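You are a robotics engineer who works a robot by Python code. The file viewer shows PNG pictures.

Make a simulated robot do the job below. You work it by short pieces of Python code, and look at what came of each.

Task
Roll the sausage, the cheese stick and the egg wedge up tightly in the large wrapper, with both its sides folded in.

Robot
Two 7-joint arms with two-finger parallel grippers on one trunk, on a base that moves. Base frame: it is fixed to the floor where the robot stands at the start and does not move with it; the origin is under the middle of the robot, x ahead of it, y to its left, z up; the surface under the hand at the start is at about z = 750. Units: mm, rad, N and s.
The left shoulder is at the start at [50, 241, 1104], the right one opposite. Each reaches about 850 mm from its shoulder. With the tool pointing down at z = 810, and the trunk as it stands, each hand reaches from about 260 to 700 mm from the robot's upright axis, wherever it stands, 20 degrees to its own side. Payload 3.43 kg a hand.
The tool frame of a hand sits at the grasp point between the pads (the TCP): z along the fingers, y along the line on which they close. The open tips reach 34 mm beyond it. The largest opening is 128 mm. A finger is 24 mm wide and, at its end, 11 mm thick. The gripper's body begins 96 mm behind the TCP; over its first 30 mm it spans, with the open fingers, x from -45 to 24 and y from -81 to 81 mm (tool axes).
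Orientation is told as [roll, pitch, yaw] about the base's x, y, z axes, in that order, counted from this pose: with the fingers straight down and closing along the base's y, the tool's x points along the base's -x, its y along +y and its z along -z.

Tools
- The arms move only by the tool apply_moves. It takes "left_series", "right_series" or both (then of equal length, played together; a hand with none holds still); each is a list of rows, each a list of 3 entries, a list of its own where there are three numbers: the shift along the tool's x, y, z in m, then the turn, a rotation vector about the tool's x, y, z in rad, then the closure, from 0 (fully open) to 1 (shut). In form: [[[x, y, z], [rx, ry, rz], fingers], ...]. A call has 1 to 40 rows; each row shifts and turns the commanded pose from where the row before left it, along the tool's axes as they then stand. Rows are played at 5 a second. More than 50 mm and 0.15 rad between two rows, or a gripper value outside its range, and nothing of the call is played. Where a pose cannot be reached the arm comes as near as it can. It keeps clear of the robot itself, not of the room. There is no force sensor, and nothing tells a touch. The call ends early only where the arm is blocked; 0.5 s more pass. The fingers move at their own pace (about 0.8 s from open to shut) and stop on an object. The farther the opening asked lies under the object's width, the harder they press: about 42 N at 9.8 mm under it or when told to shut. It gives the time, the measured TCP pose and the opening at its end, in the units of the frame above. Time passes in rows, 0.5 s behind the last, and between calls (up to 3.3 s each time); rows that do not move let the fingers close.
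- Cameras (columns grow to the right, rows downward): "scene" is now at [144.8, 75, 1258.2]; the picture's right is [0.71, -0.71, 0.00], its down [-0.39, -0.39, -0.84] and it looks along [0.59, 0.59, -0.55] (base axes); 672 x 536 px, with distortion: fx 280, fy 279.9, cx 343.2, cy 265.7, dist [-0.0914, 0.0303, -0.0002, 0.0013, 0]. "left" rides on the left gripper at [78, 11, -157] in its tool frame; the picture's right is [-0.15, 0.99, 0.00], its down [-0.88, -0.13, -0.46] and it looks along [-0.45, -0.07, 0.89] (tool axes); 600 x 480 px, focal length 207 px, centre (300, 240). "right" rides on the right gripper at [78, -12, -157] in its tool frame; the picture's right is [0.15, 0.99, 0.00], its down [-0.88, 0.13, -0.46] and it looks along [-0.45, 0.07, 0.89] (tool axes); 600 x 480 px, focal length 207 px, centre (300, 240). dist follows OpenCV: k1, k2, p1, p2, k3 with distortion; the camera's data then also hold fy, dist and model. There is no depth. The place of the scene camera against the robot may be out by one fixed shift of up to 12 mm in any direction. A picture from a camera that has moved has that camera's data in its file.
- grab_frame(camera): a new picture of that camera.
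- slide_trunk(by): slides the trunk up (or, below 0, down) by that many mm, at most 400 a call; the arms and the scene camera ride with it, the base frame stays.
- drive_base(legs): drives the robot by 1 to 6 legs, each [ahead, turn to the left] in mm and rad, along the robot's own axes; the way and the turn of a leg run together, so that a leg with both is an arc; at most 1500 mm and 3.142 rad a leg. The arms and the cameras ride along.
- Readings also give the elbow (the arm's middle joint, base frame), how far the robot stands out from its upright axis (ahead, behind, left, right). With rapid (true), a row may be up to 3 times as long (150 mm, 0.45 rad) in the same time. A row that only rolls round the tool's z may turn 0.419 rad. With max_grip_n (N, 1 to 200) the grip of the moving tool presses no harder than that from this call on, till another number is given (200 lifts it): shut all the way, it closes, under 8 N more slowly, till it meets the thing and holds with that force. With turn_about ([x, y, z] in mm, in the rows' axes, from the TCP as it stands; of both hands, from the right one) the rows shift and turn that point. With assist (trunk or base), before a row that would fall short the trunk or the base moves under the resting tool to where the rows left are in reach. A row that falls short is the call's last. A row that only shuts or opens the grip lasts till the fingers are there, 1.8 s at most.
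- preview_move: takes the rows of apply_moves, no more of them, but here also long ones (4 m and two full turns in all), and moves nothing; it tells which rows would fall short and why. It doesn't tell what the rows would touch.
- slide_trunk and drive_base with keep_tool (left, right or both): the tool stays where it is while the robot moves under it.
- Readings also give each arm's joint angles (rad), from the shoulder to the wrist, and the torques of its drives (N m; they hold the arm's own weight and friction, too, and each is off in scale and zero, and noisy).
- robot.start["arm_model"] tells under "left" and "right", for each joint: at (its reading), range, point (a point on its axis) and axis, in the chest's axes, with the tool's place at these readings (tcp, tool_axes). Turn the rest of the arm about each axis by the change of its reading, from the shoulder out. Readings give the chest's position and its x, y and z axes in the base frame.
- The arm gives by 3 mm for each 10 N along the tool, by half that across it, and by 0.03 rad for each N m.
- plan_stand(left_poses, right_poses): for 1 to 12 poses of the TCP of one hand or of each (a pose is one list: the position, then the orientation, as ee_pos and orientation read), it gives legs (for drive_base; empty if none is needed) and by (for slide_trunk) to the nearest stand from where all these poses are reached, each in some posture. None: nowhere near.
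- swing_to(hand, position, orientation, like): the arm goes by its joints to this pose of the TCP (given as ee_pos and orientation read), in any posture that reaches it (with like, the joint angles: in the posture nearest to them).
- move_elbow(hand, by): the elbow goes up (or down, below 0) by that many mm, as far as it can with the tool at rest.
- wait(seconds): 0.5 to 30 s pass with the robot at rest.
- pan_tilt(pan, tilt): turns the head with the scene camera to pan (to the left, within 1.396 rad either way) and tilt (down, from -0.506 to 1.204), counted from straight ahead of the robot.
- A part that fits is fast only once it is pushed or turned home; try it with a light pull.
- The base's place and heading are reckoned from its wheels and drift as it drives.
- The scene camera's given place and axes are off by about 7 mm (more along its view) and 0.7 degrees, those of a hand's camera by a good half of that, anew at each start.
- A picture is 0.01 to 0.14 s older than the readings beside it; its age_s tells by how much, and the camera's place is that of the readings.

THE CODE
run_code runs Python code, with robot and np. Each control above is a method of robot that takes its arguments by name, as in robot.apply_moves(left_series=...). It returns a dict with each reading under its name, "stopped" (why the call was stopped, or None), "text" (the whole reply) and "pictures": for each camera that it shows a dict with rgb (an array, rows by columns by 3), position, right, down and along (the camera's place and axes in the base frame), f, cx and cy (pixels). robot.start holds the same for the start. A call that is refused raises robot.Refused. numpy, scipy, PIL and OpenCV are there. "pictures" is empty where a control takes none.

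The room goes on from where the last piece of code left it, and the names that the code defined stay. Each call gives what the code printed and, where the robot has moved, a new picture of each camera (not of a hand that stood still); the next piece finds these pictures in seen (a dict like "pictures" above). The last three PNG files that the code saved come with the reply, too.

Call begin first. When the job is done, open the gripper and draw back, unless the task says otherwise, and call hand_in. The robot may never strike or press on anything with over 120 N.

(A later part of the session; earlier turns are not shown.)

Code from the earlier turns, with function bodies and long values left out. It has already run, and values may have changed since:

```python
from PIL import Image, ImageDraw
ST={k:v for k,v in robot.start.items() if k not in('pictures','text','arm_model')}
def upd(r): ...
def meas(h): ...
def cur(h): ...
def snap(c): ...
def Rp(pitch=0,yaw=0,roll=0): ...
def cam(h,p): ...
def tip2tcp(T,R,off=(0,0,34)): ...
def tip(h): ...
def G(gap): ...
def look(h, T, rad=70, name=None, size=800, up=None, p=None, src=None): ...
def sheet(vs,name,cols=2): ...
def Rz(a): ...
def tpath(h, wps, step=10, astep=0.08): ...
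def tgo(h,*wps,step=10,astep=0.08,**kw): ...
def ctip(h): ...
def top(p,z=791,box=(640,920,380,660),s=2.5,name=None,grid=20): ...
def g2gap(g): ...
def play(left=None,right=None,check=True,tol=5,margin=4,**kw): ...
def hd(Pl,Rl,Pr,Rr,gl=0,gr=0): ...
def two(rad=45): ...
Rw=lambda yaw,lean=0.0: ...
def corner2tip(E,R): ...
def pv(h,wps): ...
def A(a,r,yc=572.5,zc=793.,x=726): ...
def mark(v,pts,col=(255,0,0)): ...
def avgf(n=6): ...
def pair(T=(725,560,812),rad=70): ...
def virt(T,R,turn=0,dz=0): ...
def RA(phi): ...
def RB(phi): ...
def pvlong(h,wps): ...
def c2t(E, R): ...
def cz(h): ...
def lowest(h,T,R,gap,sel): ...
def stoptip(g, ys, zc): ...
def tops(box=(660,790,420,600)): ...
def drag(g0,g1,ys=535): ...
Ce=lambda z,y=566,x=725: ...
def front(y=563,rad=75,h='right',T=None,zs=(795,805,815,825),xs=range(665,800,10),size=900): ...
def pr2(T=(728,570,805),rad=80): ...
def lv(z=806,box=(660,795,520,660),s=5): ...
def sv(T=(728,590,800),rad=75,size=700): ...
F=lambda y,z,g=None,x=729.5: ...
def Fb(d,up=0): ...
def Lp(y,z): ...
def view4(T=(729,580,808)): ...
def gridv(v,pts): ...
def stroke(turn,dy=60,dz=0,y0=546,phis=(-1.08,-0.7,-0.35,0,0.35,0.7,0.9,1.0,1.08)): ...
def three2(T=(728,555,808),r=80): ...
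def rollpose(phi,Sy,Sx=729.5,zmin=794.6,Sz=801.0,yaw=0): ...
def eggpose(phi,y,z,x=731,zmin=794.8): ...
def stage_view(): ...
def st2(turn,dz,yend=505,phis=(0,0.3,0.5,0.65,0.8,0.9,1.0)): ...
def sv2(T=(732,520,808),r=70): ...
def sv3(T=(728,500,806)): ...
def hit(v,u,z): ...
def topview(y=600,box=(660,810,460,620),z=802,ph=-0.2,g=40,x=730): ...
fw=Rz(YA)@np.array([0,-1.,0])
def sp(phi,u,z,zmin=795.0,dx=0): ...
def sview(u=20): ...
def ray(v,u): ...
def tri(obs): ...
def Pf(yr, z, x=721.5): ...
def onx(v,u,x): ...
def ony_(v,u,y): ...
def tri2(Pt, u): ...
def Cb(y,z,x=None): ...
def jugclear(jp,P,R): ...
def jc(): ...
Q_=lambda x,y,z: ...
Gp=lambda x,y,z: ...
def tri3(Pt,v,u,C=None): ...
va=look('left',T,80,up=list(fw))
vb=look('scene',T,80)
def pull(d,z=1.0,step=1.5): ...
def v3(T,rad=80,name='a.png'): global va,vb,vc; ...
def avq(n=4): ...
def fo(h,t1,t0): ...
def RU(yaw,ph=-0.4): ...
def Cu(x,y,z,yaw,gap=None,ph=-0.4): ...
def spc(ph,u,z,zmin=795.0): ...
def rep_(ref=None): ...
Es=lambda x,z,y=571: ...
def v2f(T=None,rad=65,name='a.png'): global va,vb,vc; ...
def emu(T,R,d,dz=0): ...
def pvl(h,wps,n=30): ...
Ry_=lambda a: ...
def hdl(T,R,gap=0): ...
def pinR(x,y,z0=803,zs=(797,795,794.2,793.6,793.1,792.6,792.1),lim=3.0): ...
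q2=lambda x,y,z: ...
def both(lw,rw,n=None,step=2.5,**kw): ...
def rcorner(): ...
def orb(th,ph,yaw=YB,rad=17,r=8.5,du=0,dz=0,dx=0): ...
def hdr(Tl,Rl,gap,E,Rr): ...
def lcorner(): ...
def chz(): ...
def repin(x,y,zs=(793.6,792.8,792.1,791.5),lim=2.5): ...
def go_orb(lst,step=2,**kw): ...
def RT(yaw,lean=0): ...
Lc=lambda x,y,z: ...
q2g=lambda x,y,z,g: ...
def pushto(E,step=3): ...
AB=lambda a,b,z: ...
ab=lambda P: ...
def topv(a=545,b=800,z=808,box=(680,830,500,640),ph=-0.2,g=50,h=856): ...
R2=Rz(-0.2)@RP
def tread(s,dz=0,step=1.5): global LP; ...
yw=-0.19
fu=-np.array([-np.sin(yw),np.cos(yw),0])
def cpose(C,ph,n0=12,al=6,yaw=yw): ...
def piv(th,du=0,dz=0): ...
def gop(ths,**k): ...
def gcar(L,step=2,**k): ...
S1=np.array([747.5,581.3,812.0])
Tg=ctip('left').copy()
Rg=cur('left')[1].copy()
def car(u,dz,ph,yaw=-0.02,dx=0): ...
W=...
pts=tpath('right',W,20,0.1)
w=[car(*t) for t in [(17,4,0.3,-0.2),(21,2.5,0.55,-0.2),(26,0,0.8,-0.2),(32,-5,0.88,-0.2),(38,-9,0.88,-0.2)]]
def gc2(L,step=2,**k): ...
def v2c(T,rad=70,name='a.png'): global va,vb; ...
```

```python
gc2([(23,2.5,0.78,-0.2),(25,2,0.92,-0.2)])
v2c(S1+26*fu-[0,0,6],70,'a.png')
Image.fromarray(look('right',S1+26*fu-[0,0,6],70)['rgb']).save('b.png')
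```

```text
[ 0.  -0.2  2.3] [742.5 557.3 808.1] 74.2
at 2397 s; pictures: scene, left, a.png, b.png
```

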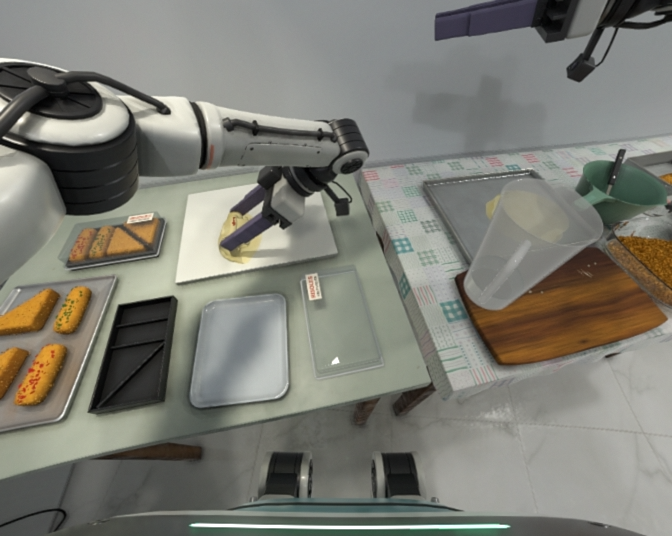

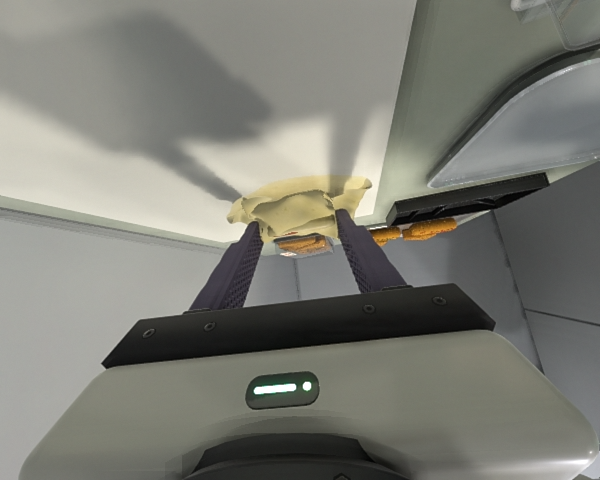

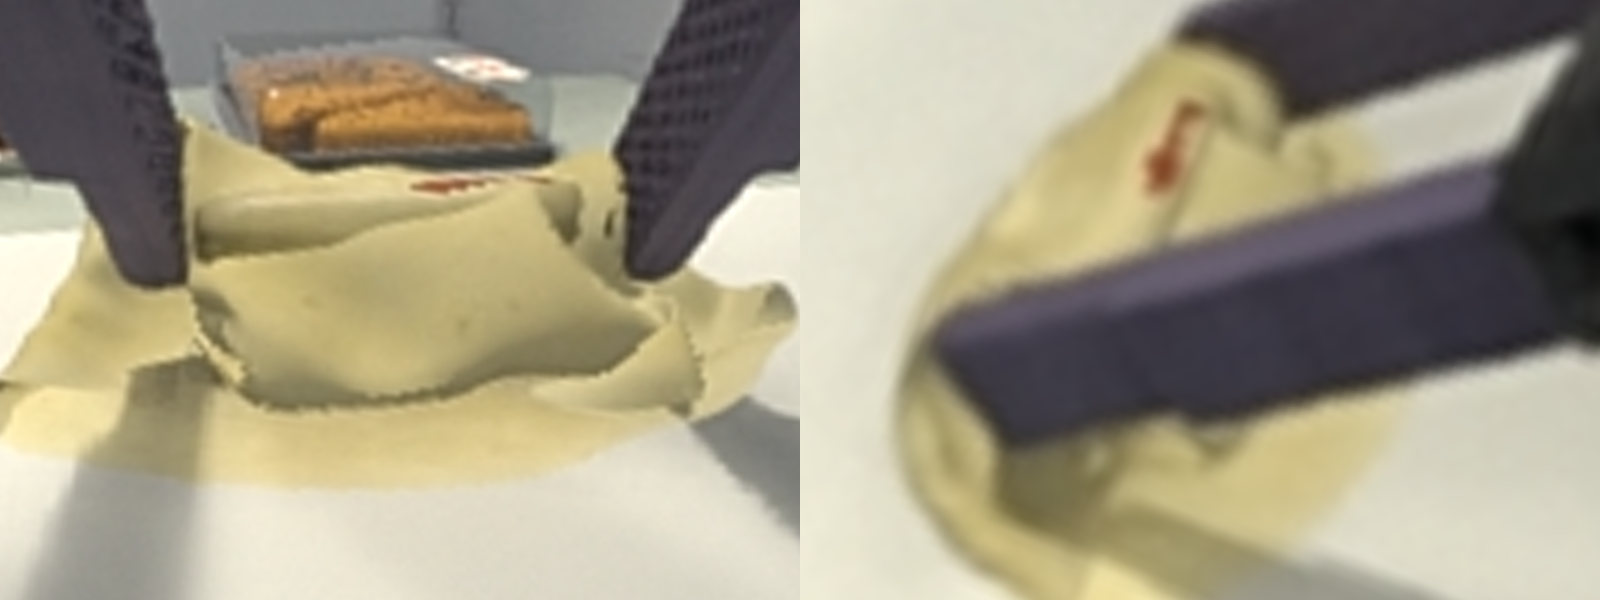

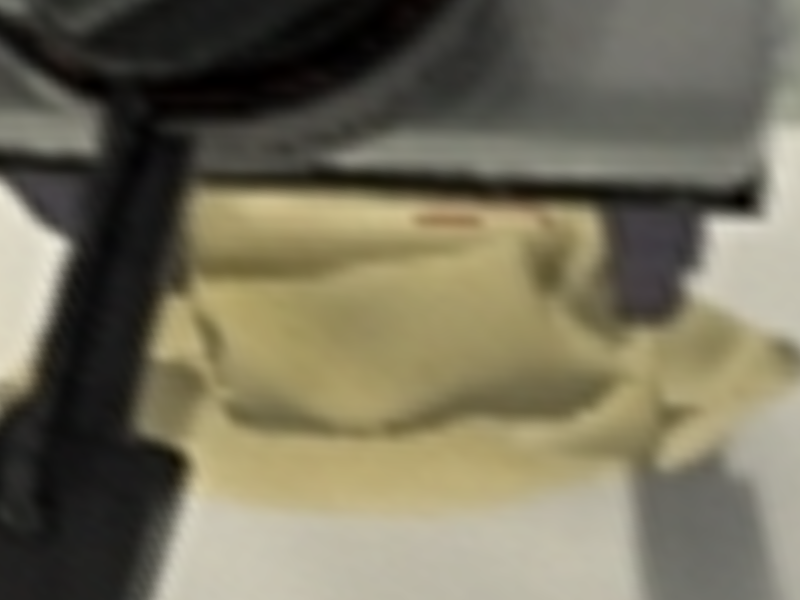

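```python
a0,b0=avq(1)
for t in [(30,0.5,0.92,-0.2),(34,-3,0.92,-0.2),(37,-6.5,0.92,-0.2),(39,-9.3,0.92,-0.2)]:
    gc2([t],step=1.5); a1,b1=avq(1); f=fo('left',a1,a0); print('  ',f)
    if -f[2]>2 or ST['left_finger_gap']<72: break
v2c(S1+36*fu-[0,0,9],70,'a.png')
```

```text
[ 2.1 -0.   0.3] [743.6 552.5 804.6] 74.2
   [ 0.03 -0.2   0.01]
[-0.7 -0.6  2.4] [740.1 548.  803.2] 74.2
   [-0.37 -0.62 -0.46]
[-0.8 -1.3  3.1] [739.4 544.4 800.4] 74.2
   [ 0.08 -0.3  -0.16]
[-0.1  0.3  2.8] [739.8 544.  797.3] 74.2
   [-0.31 -0.78 -1.69]
at 2405 s; pictures: scene, left, a.png
```

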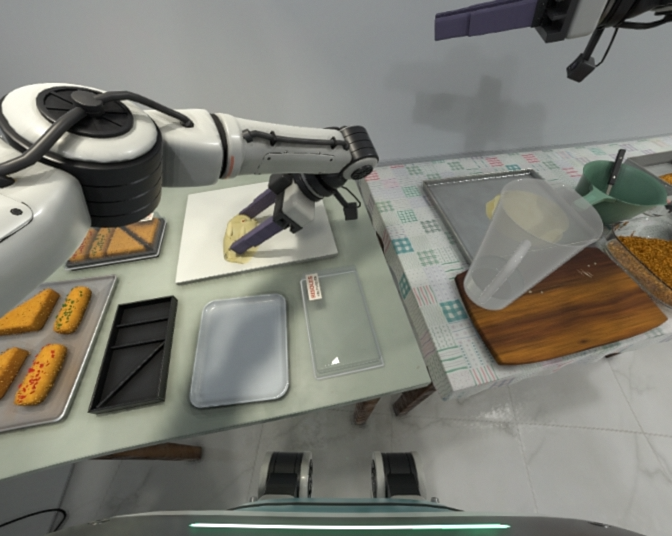

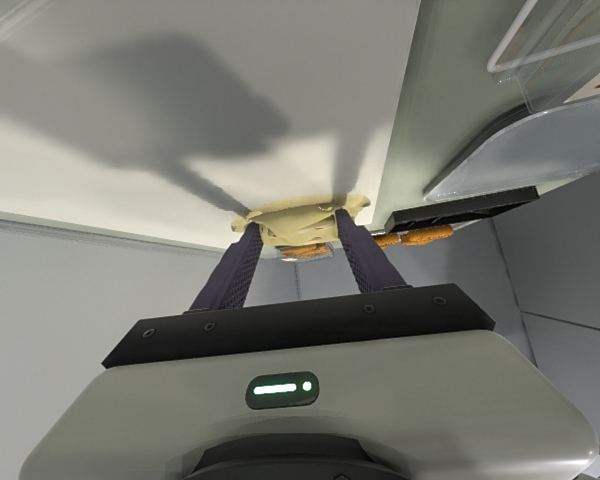

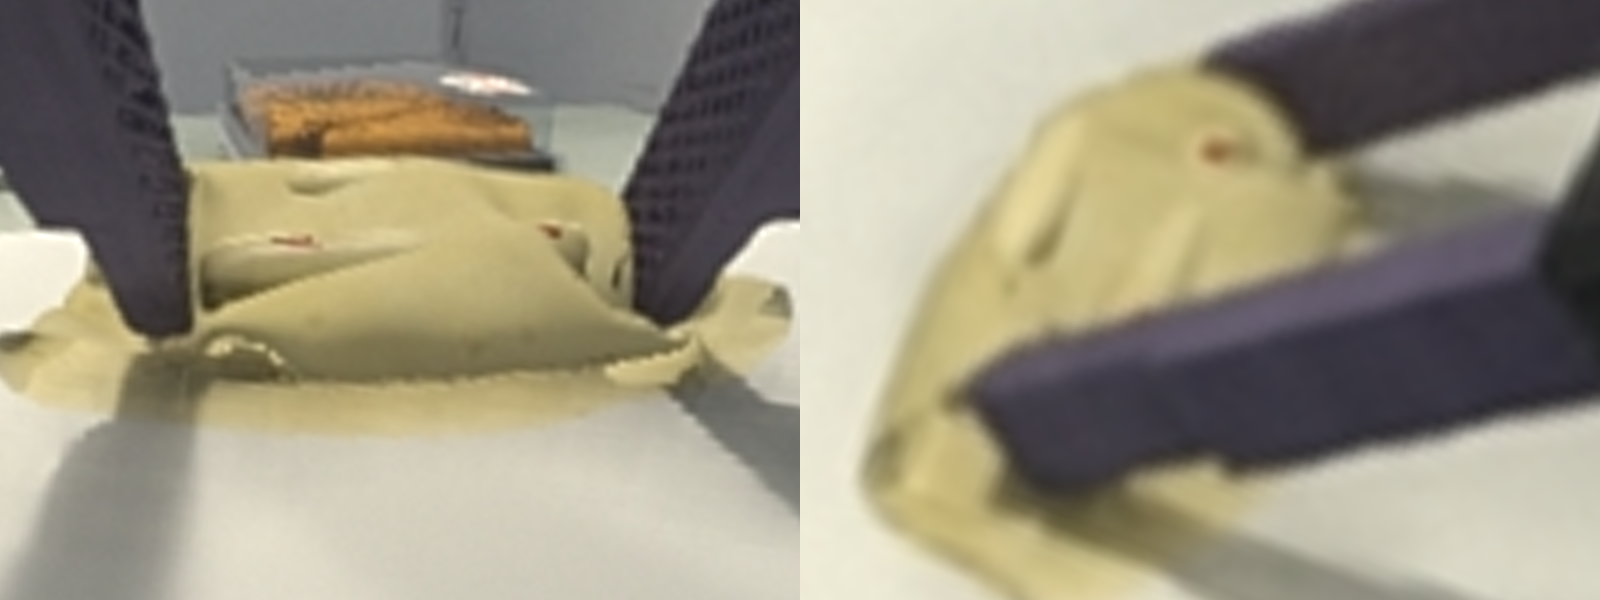

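```python
for nm,u,z in [('nose',(420,378),796),('nose far',(600,355),796),('tip',(430,435),793),('ear',(790,300),803),('nearfold',(0,345),800),('eggtop',(410,160),822)]:
    p=hit(va,u,z); print(nm,p,ab(p))
P,R=meas('left'); Sn=tip('left')+R@(Rg.T@(S1-Tg)); print('S',np.round(Sn,1),ab(Sn))
for nm,u,z in [('nose',(500,230),802),('rear',(140,290),802),('egg',(250,190),818),('near corner',(70,480),800)]:
    p=hit(vb,u,z); print(nm,p-[5,11,0])
```

```text
nose [738.6 524.9 796. ] (550.5, 719.7, 796.0)
nose far [771.1 528.5 796. ] (580.5, 732.8, 796.0)
tip [735.7 508.7 793. ] (552.5, 703.4, 793.0)
ear [806.8 529.  803. ] (614.4, 743.8, 803.0)
nearfold [673.7 546.5 800. ] (482.1, 721.2, 800.0)
eggtop [751.3 579.3 822. ] (546.5, 775.5, 822.0)
S [740.1 543.2 805.5] (546.5, 737.6, 805.5)
nose [758.4 522.  802. ]
rear [728.3 580.2 802. ]
egg [741.3 563.2 818. ]
near corner [683.8 579.1 800. ]
at 2405 s; pictures: none, as the robot has not moved
```

```python
gc2([(39,-7.8,0.9,-0.2),(40,-7.8,0.5,-0.2),(41,-7.8,0.05,-0.2)])
pl=cam('left',snap('left')); print(pl['position']); top(pl,803,(670,820,470,610),5.5,None,10).save('b.png')
v2c(S1+36*fu-[0,0,9],70,'a.png')
```

```text
[ 0.9 -1.7  4.9] [739.1 533.7 803.2] 74.2
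[710.399 457.796 996.627]
at 2410 s; pictures: scene, left, b.png, a.png
```

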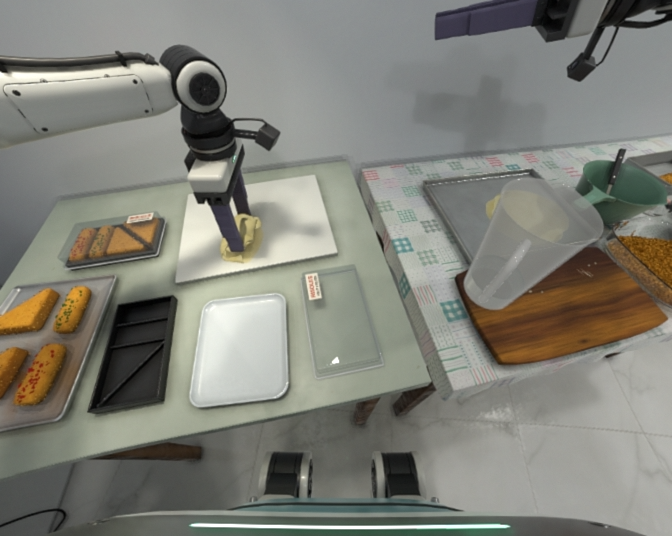

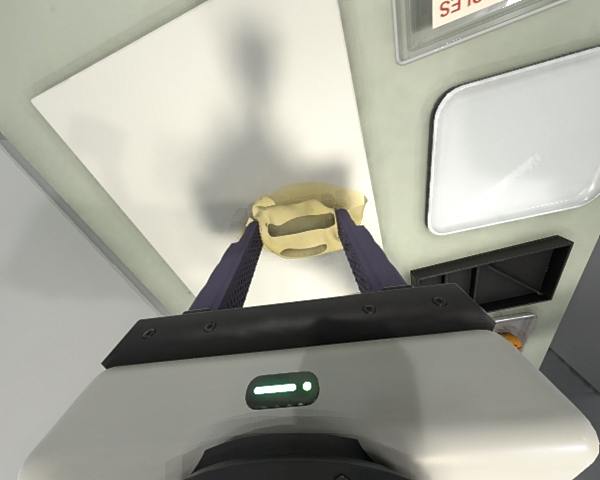

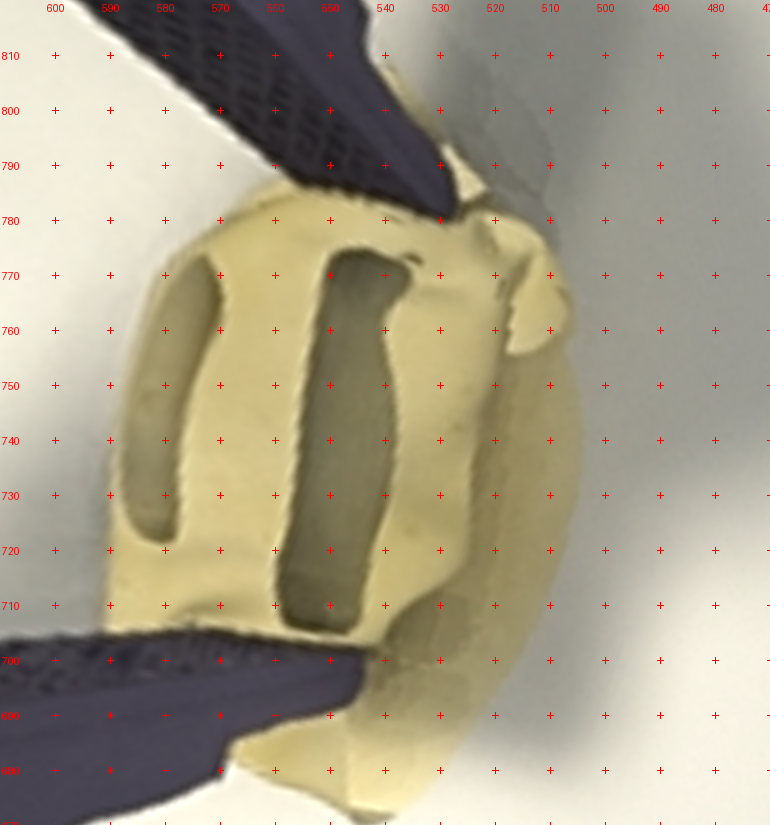

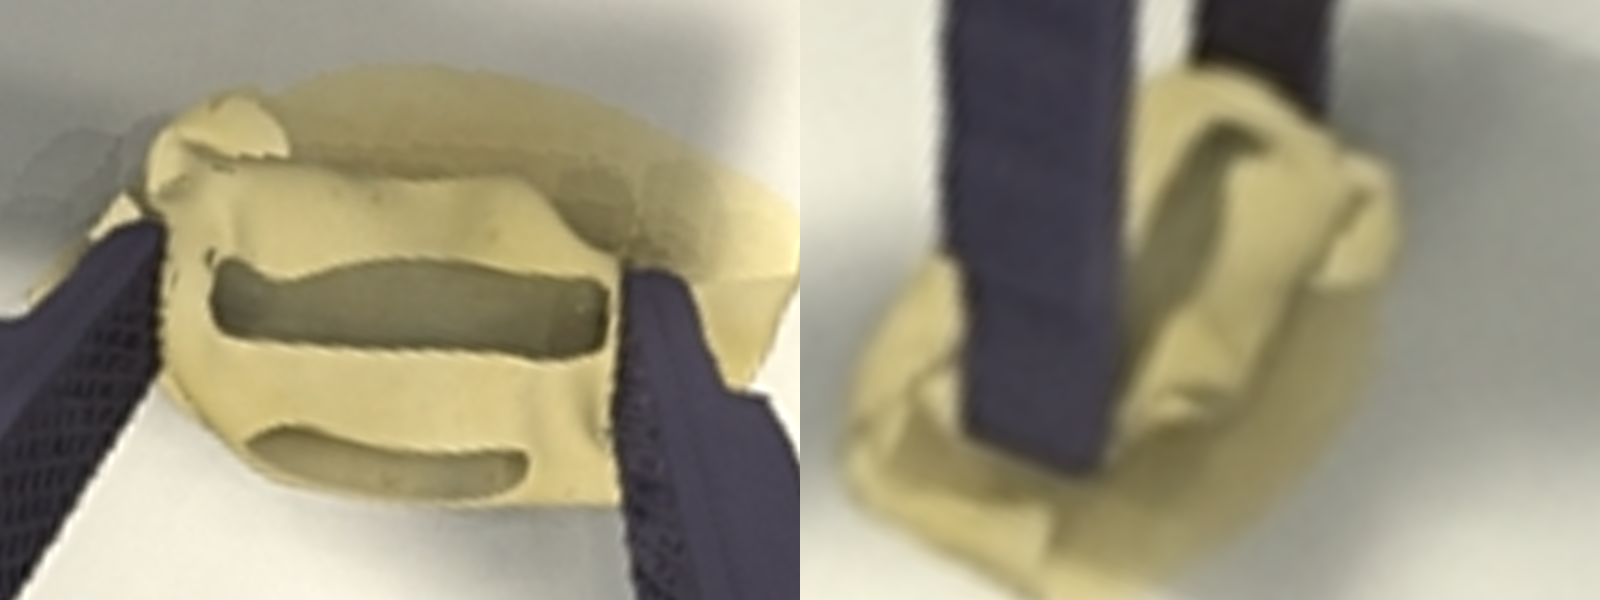

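```python
W2=[W[2],W[1],([745,470,870],R2,G(0.5)),q2g(*AB(548,700,825),0.5)]
print(pvl('right',W2))
pts=tpath('right',W2+[q2g(*AB(548,708,794),0.5)],20,0.1); print([int(hd(*cur('left'),p[0],p[1],74,g2gap(p[2]))) for p in pts])
tgo('right',*W2[:2],step=20,max_grip_n=200); print(jc()[0])
tgo('right',*W2[2:],step=12); print(jc()[0])
tgo('right',q2g(*AB(548,704,803),0.5),step=4)
a1,b0=avq(1)
for b,z in ((707,799),(708,797),(708,795.6),(708,794.6),(708,793.8),(708,793),(708,792.3)):
    tgo('right',q2g(*AB(548,b,z),0.5),step=2,check=False,tol=8); a1,b1=avq(1); f=fo('right',b1,b0); print(z,ab(rcorner()),f)
    if -f[2]>4.5: break
v3(S1+36*fu-[0,0,9],70,'a.png')
```

```text
15 rows: every row is in reach
[209, 192, 175, 158, 141, 125, 108, 93, 79, 65, 51, 37, 28, 28, 30, 35, 40, 43, 38, 27, 23, 26, 25, 25]
(87, 101)
(51, 76)
799 (548.2, 706.9, 797.4) [-0.16  0.18 -0.52]
797 (549.5, 706.6, 795.0) [ 0.53  1.55 -1.27]
795.6 (548.7, 705.9, 794.2) [ 0.73  1.01 -1.76]
794.6 (547.8, 707.0, 794.2) [-0.13  0.88 -4.64]
at 2424 s; pictures: scene, right, a.png
```

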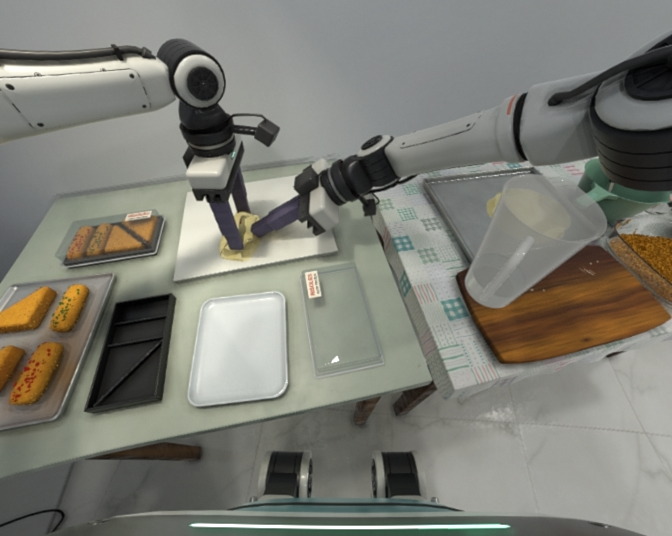

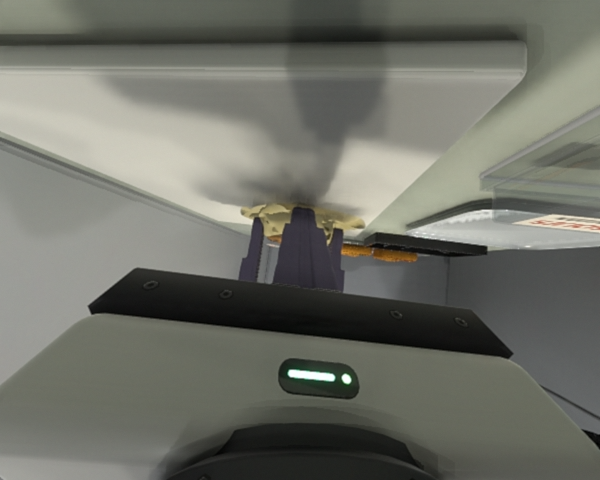

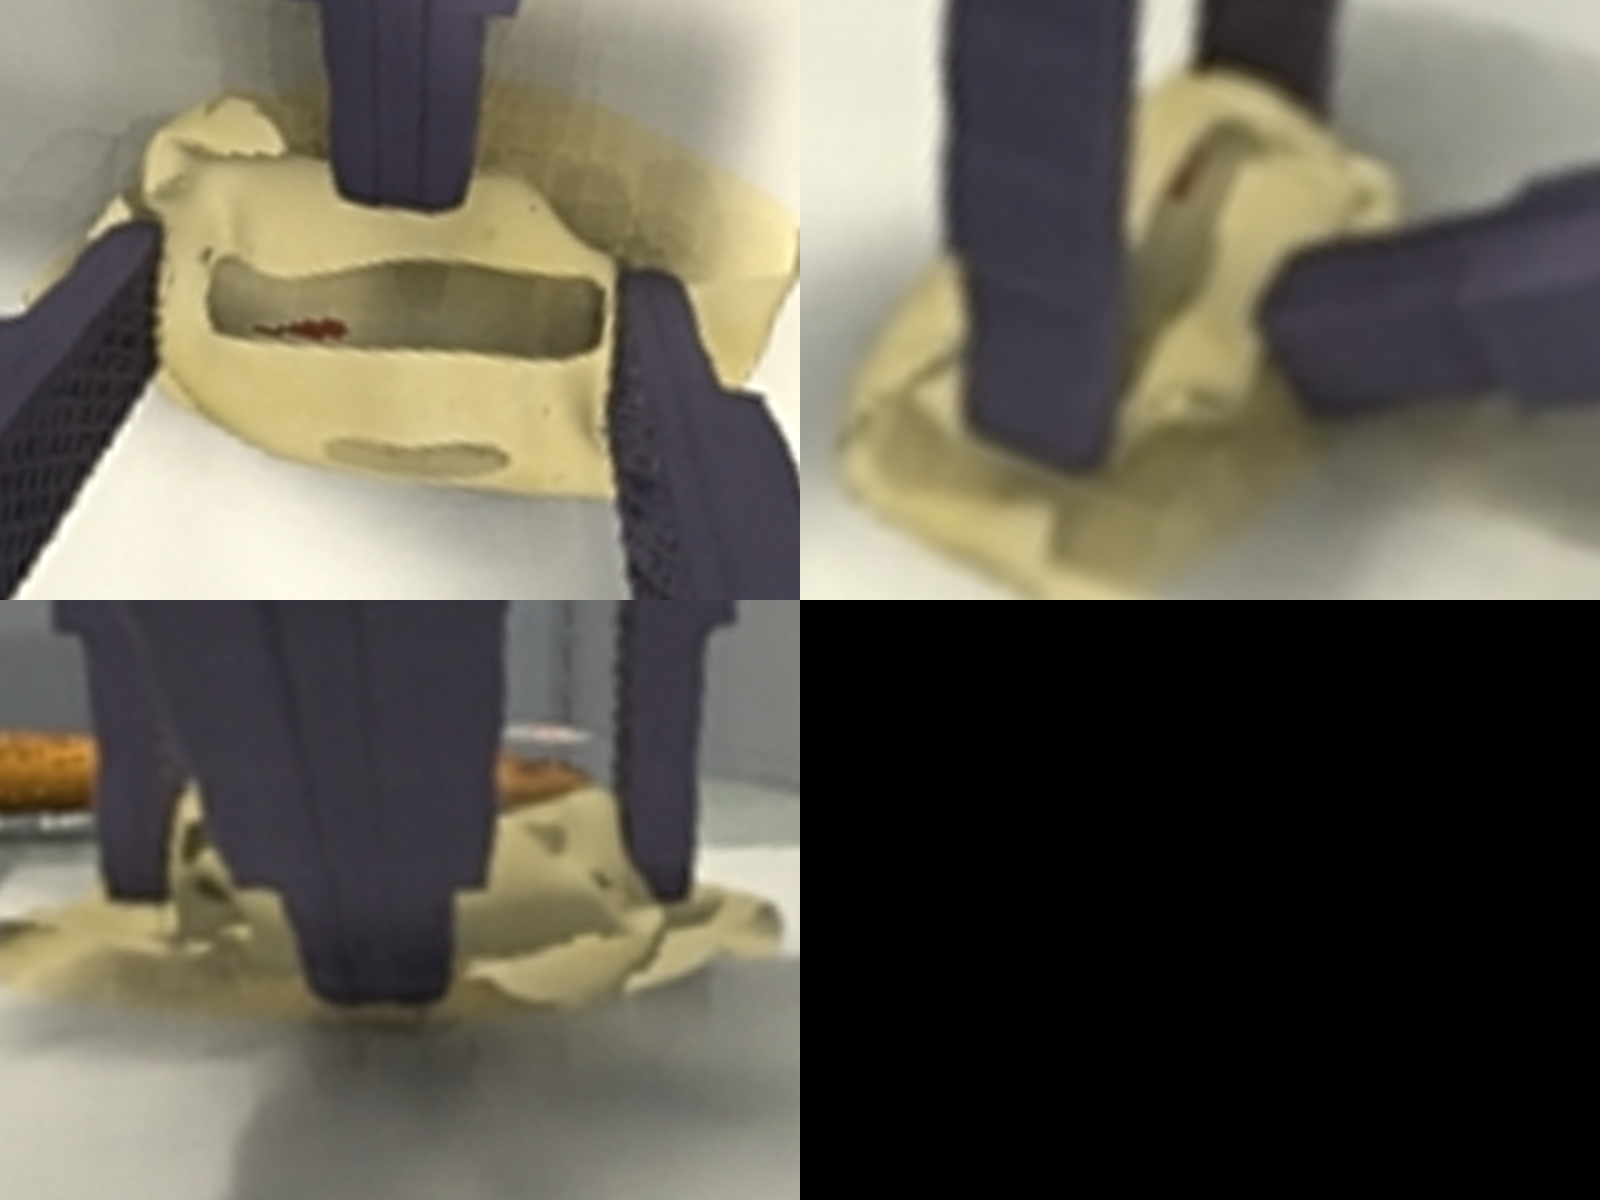

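```python
def Spos(): P,R=meas('left'); return tip('left')+R@(Rg.T@(S1-Tg))
a0,b0=avq(2)
for dz in (-9.5,-10.7,-11.7):
    tgo('left',car(41,dz,0.05,-0.2),step=1,check=False,tol=8); a1,b1=avq(1); f=fo('left',a1,a0); print(dz,ab(Spos()),f)
    if -f[2]>0.6: break
dzz=dz
for u in (36,31,26,21):
    tgo('left',car(u,dzz,0.05,-0.2),step=1.5,check=False,tol=8); a1,b1=avq(2); f=fo('left',a1,a0); fr=fo('right',b1,b0); print(u,ab(Spos()),f,fr,ST['left_finger_gap'],ab(rcorner()))
    if np.linalg.norm(fr[:2])>2 or f[1]>1.5: break
v3(S1+26*fu-[0,0,9],70,'a.png')
pl=cam('left',snap('left')); print(pl['position']); top(pl,806,(670,820,470,610),5.5,None,10).save('b.png')
```

```text
-9.5 (548.2, 734.3, 809.9) [ 0.05 -0.17 -2.48]
36 (548.1, 737.9, 809.9) [ 1.05  1.91 -3.39] [-1.01 -0.83  0.7 ] 74.2 (547.7, 706.9, 794.2)
[712.366 463.257 996.392]
at 2428 s; pictures: scene, a.png, b.png
```

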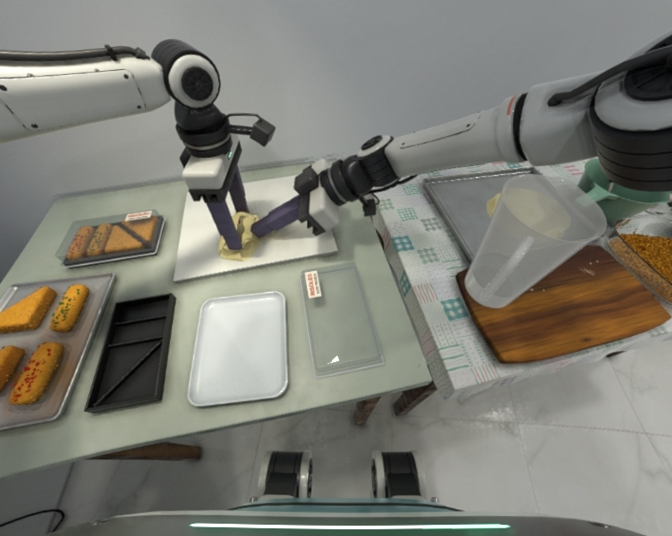

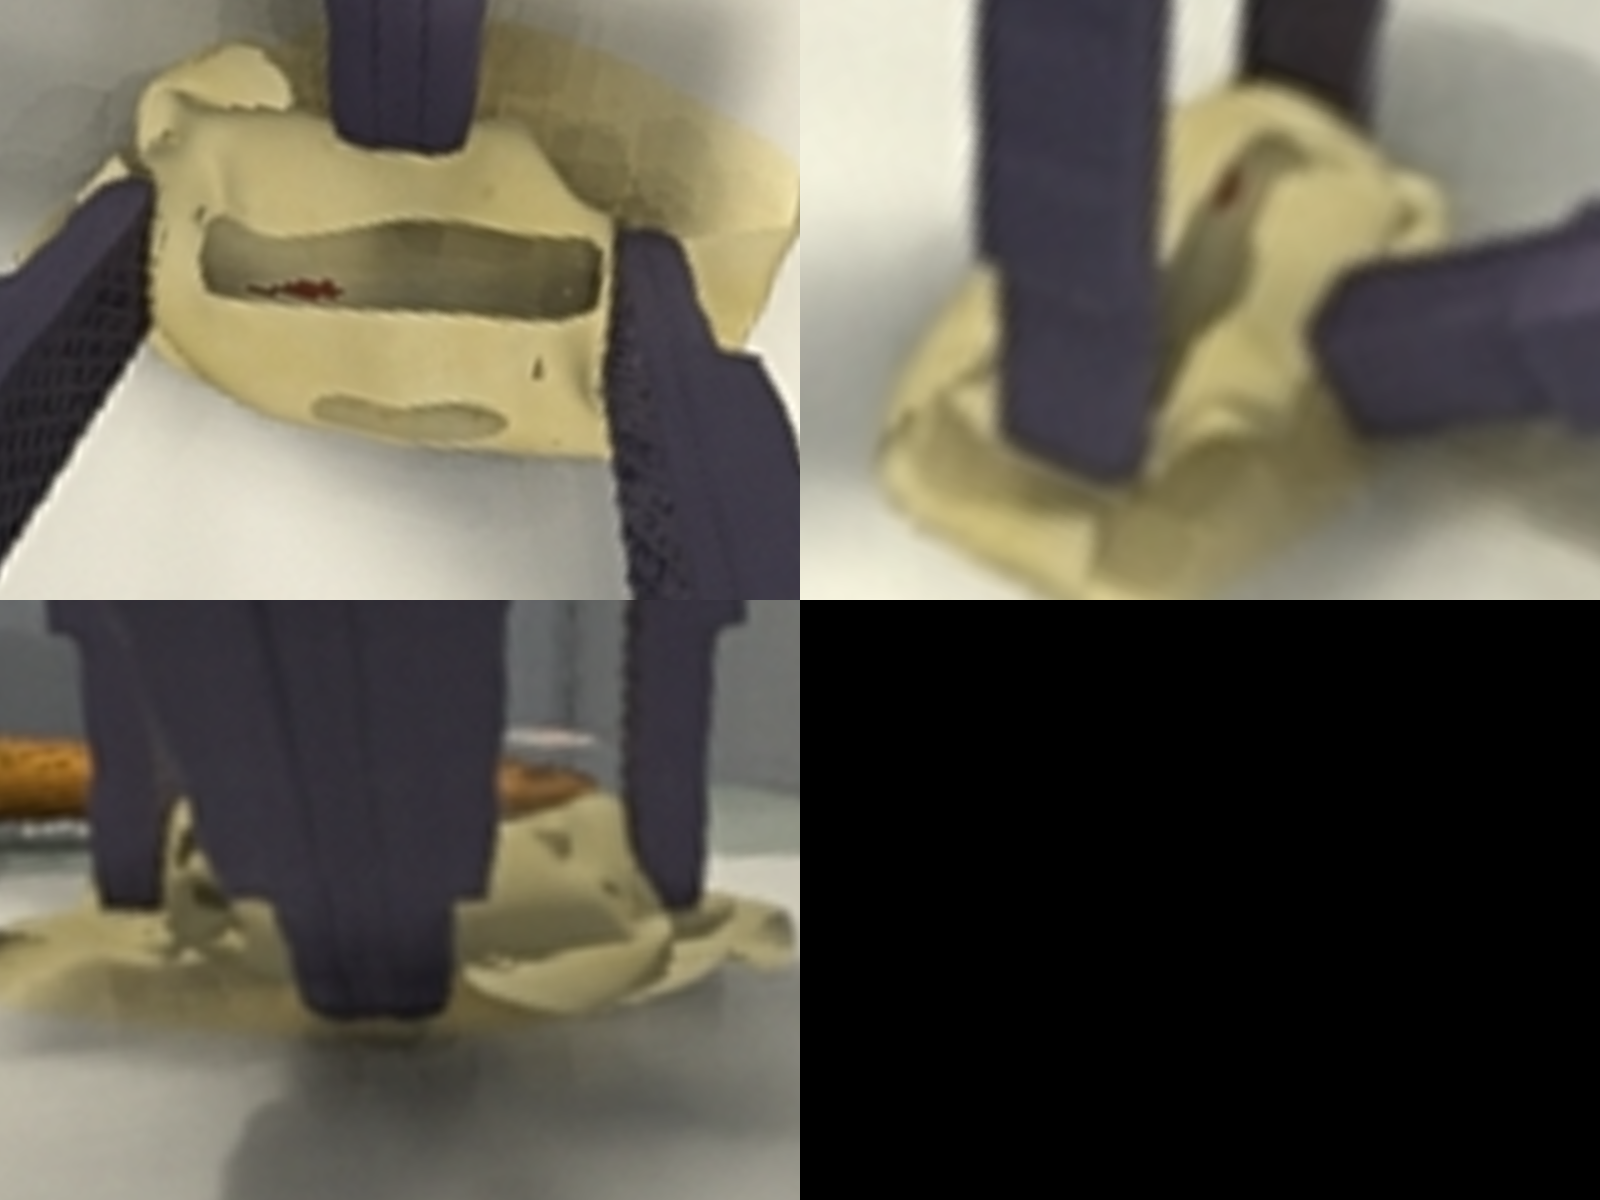

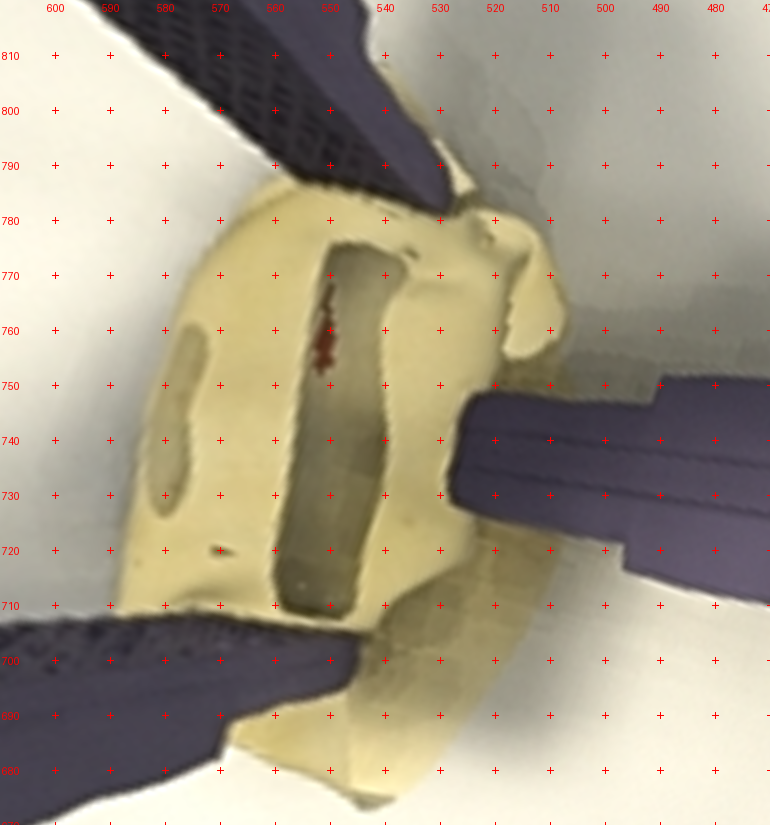

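```python
dzz=-6.8
tgo('left',car(36,dzz,0.05,-0.2),step=1,check=False,tol=8); a1,b1=avq(1); print(ab(Spos()),fo('left',a1,a0),fo('right',b1,b0))
for u in (31,26,21,17):
    tgo('left',car(u,dzz,0.05,-0.2),step=1.5,check=False,tol=8); a1,b1=avq(2); f=fo('left',a1,a0); fr=fo('right',b1,b0); print(u,ab(Spos()),f,fr,ST['left_finger_gap'],ab(rcorner()))
    if np.linalg.norm(fr[:2])>2 or f[1]>1.2: break
v3(S1+22*fu-[0,0,9],70,'a.png')
pl=cam('left',snap('left')); print(pl['position']); top(pl,806,(670,820,470,610),5.5,None,10).save('b.png')
```

```text
(548.4, 738.2, 809.4) [0.83 0.76 0.27] [-0.16 -0.13 -0.02]
31 (547.3, 745.0, 808.4) [0.99 0.57 2.43] [-0.5  -0.64  0.06] 74.3 (547.6, 707.2, 794.1)
26 (544.8, 748.9, 806.8) [1.09 0.25 4.28] [-0.09 -0.62 -0.5 ] 74.2 (547.7, 707.2, 794.1)
21 (545.4, 754.2, 807.6) [0.62 0.11 2.55] [-0.83 -1.34  0.08] 74.1 (547.6, 707.2, 794.1)
17 (544.0, 758.1, 808.1) [ 1.06 -0.24  2.81] [-0.71 -0.9  -0.44] 73.9 (547.6, 707.2, 794.1)
[716.346 481.729 994.379]
at 2438 s; pictures: scene, left, a.png, b.png
```

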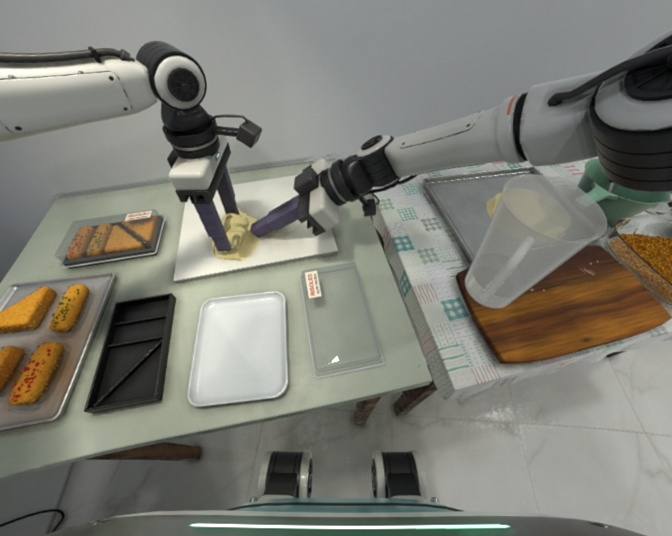

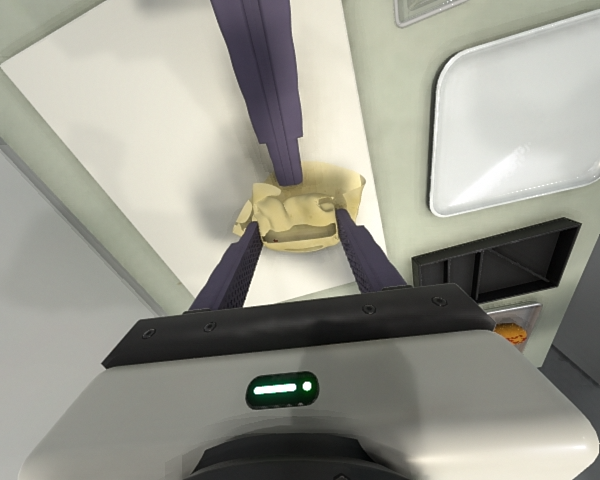

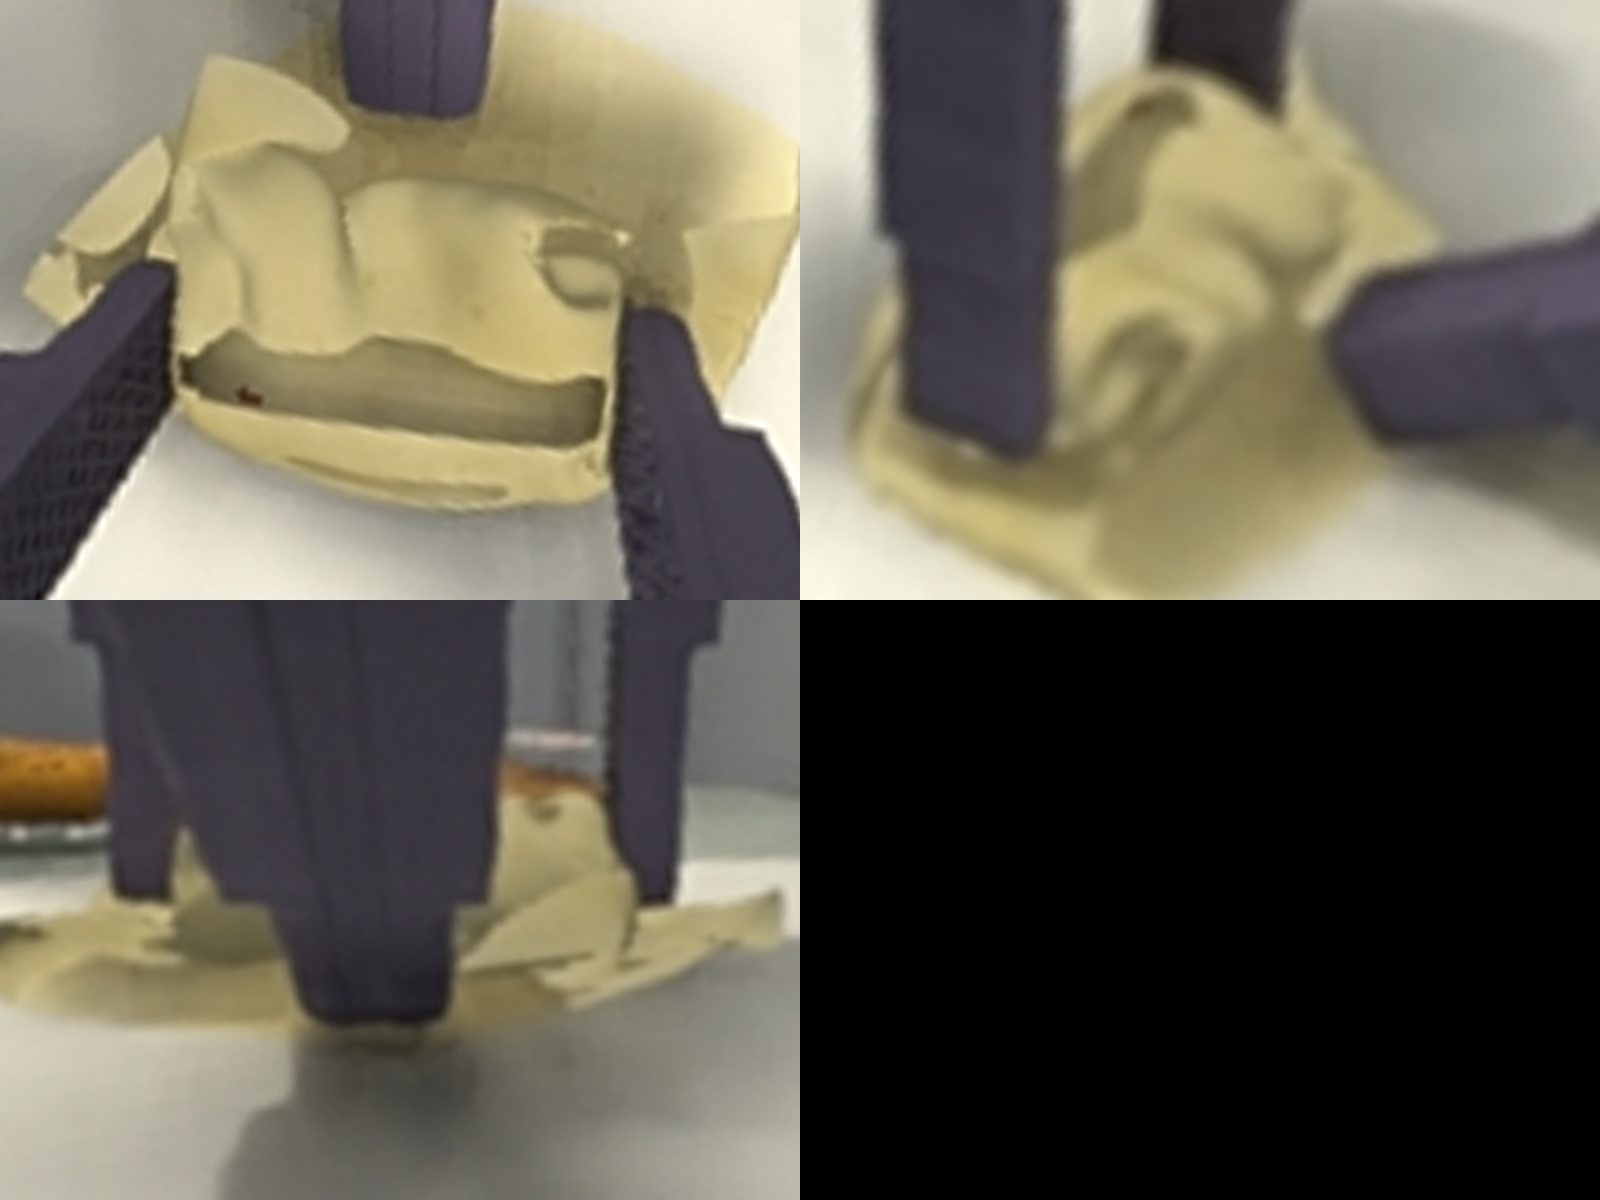

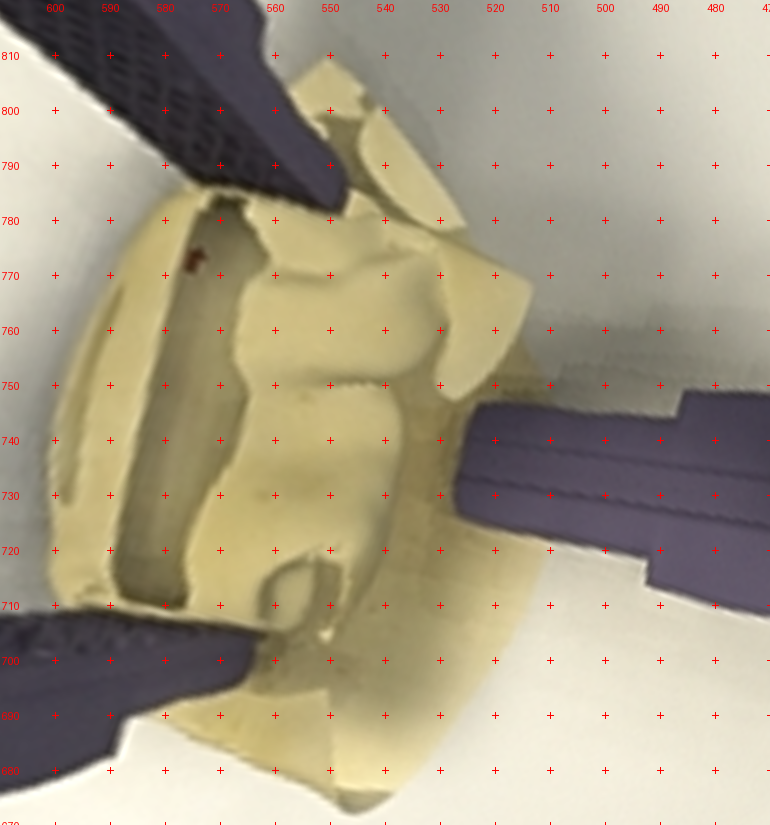

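```python
a0,b0=avq(1)
for u,dz in ((19,-9),(20,-11)):
    tgo('left',car(u,dz,0.05,-0.2),step=1,check=False,tol=8); a1,b1=avq(1); f=fo('left',a1,a0); print(dz,ab(Spos()),f)
    if -f[2]>1: break
P_,R_=cur('left')
play(left=[(P_+[0,0,z],R_,G(g)) for g,z in ((78,0),(78,0),(82,0),(88,1),(96,3),(104,5),(112,8))],max_grip_n=200,margin=2); upd(robot.wait(seconds=0.5))
tgo('left',(ctip('left')+[0,6,40],Rz(yw)@RB(0.0),G(112)),step=8)
pl=topv(545,822,z=806,box=(670,820,480,620))
v3(AB(545,755,803),75,'a.png')
```

```text
-9 (543.5, 757.7, 806.8) [-0.03 -0.39 -2.2 ]
[ 740.  586. 1066.]
at 2447 s; pictures: scene, left, b.png, a.png
```

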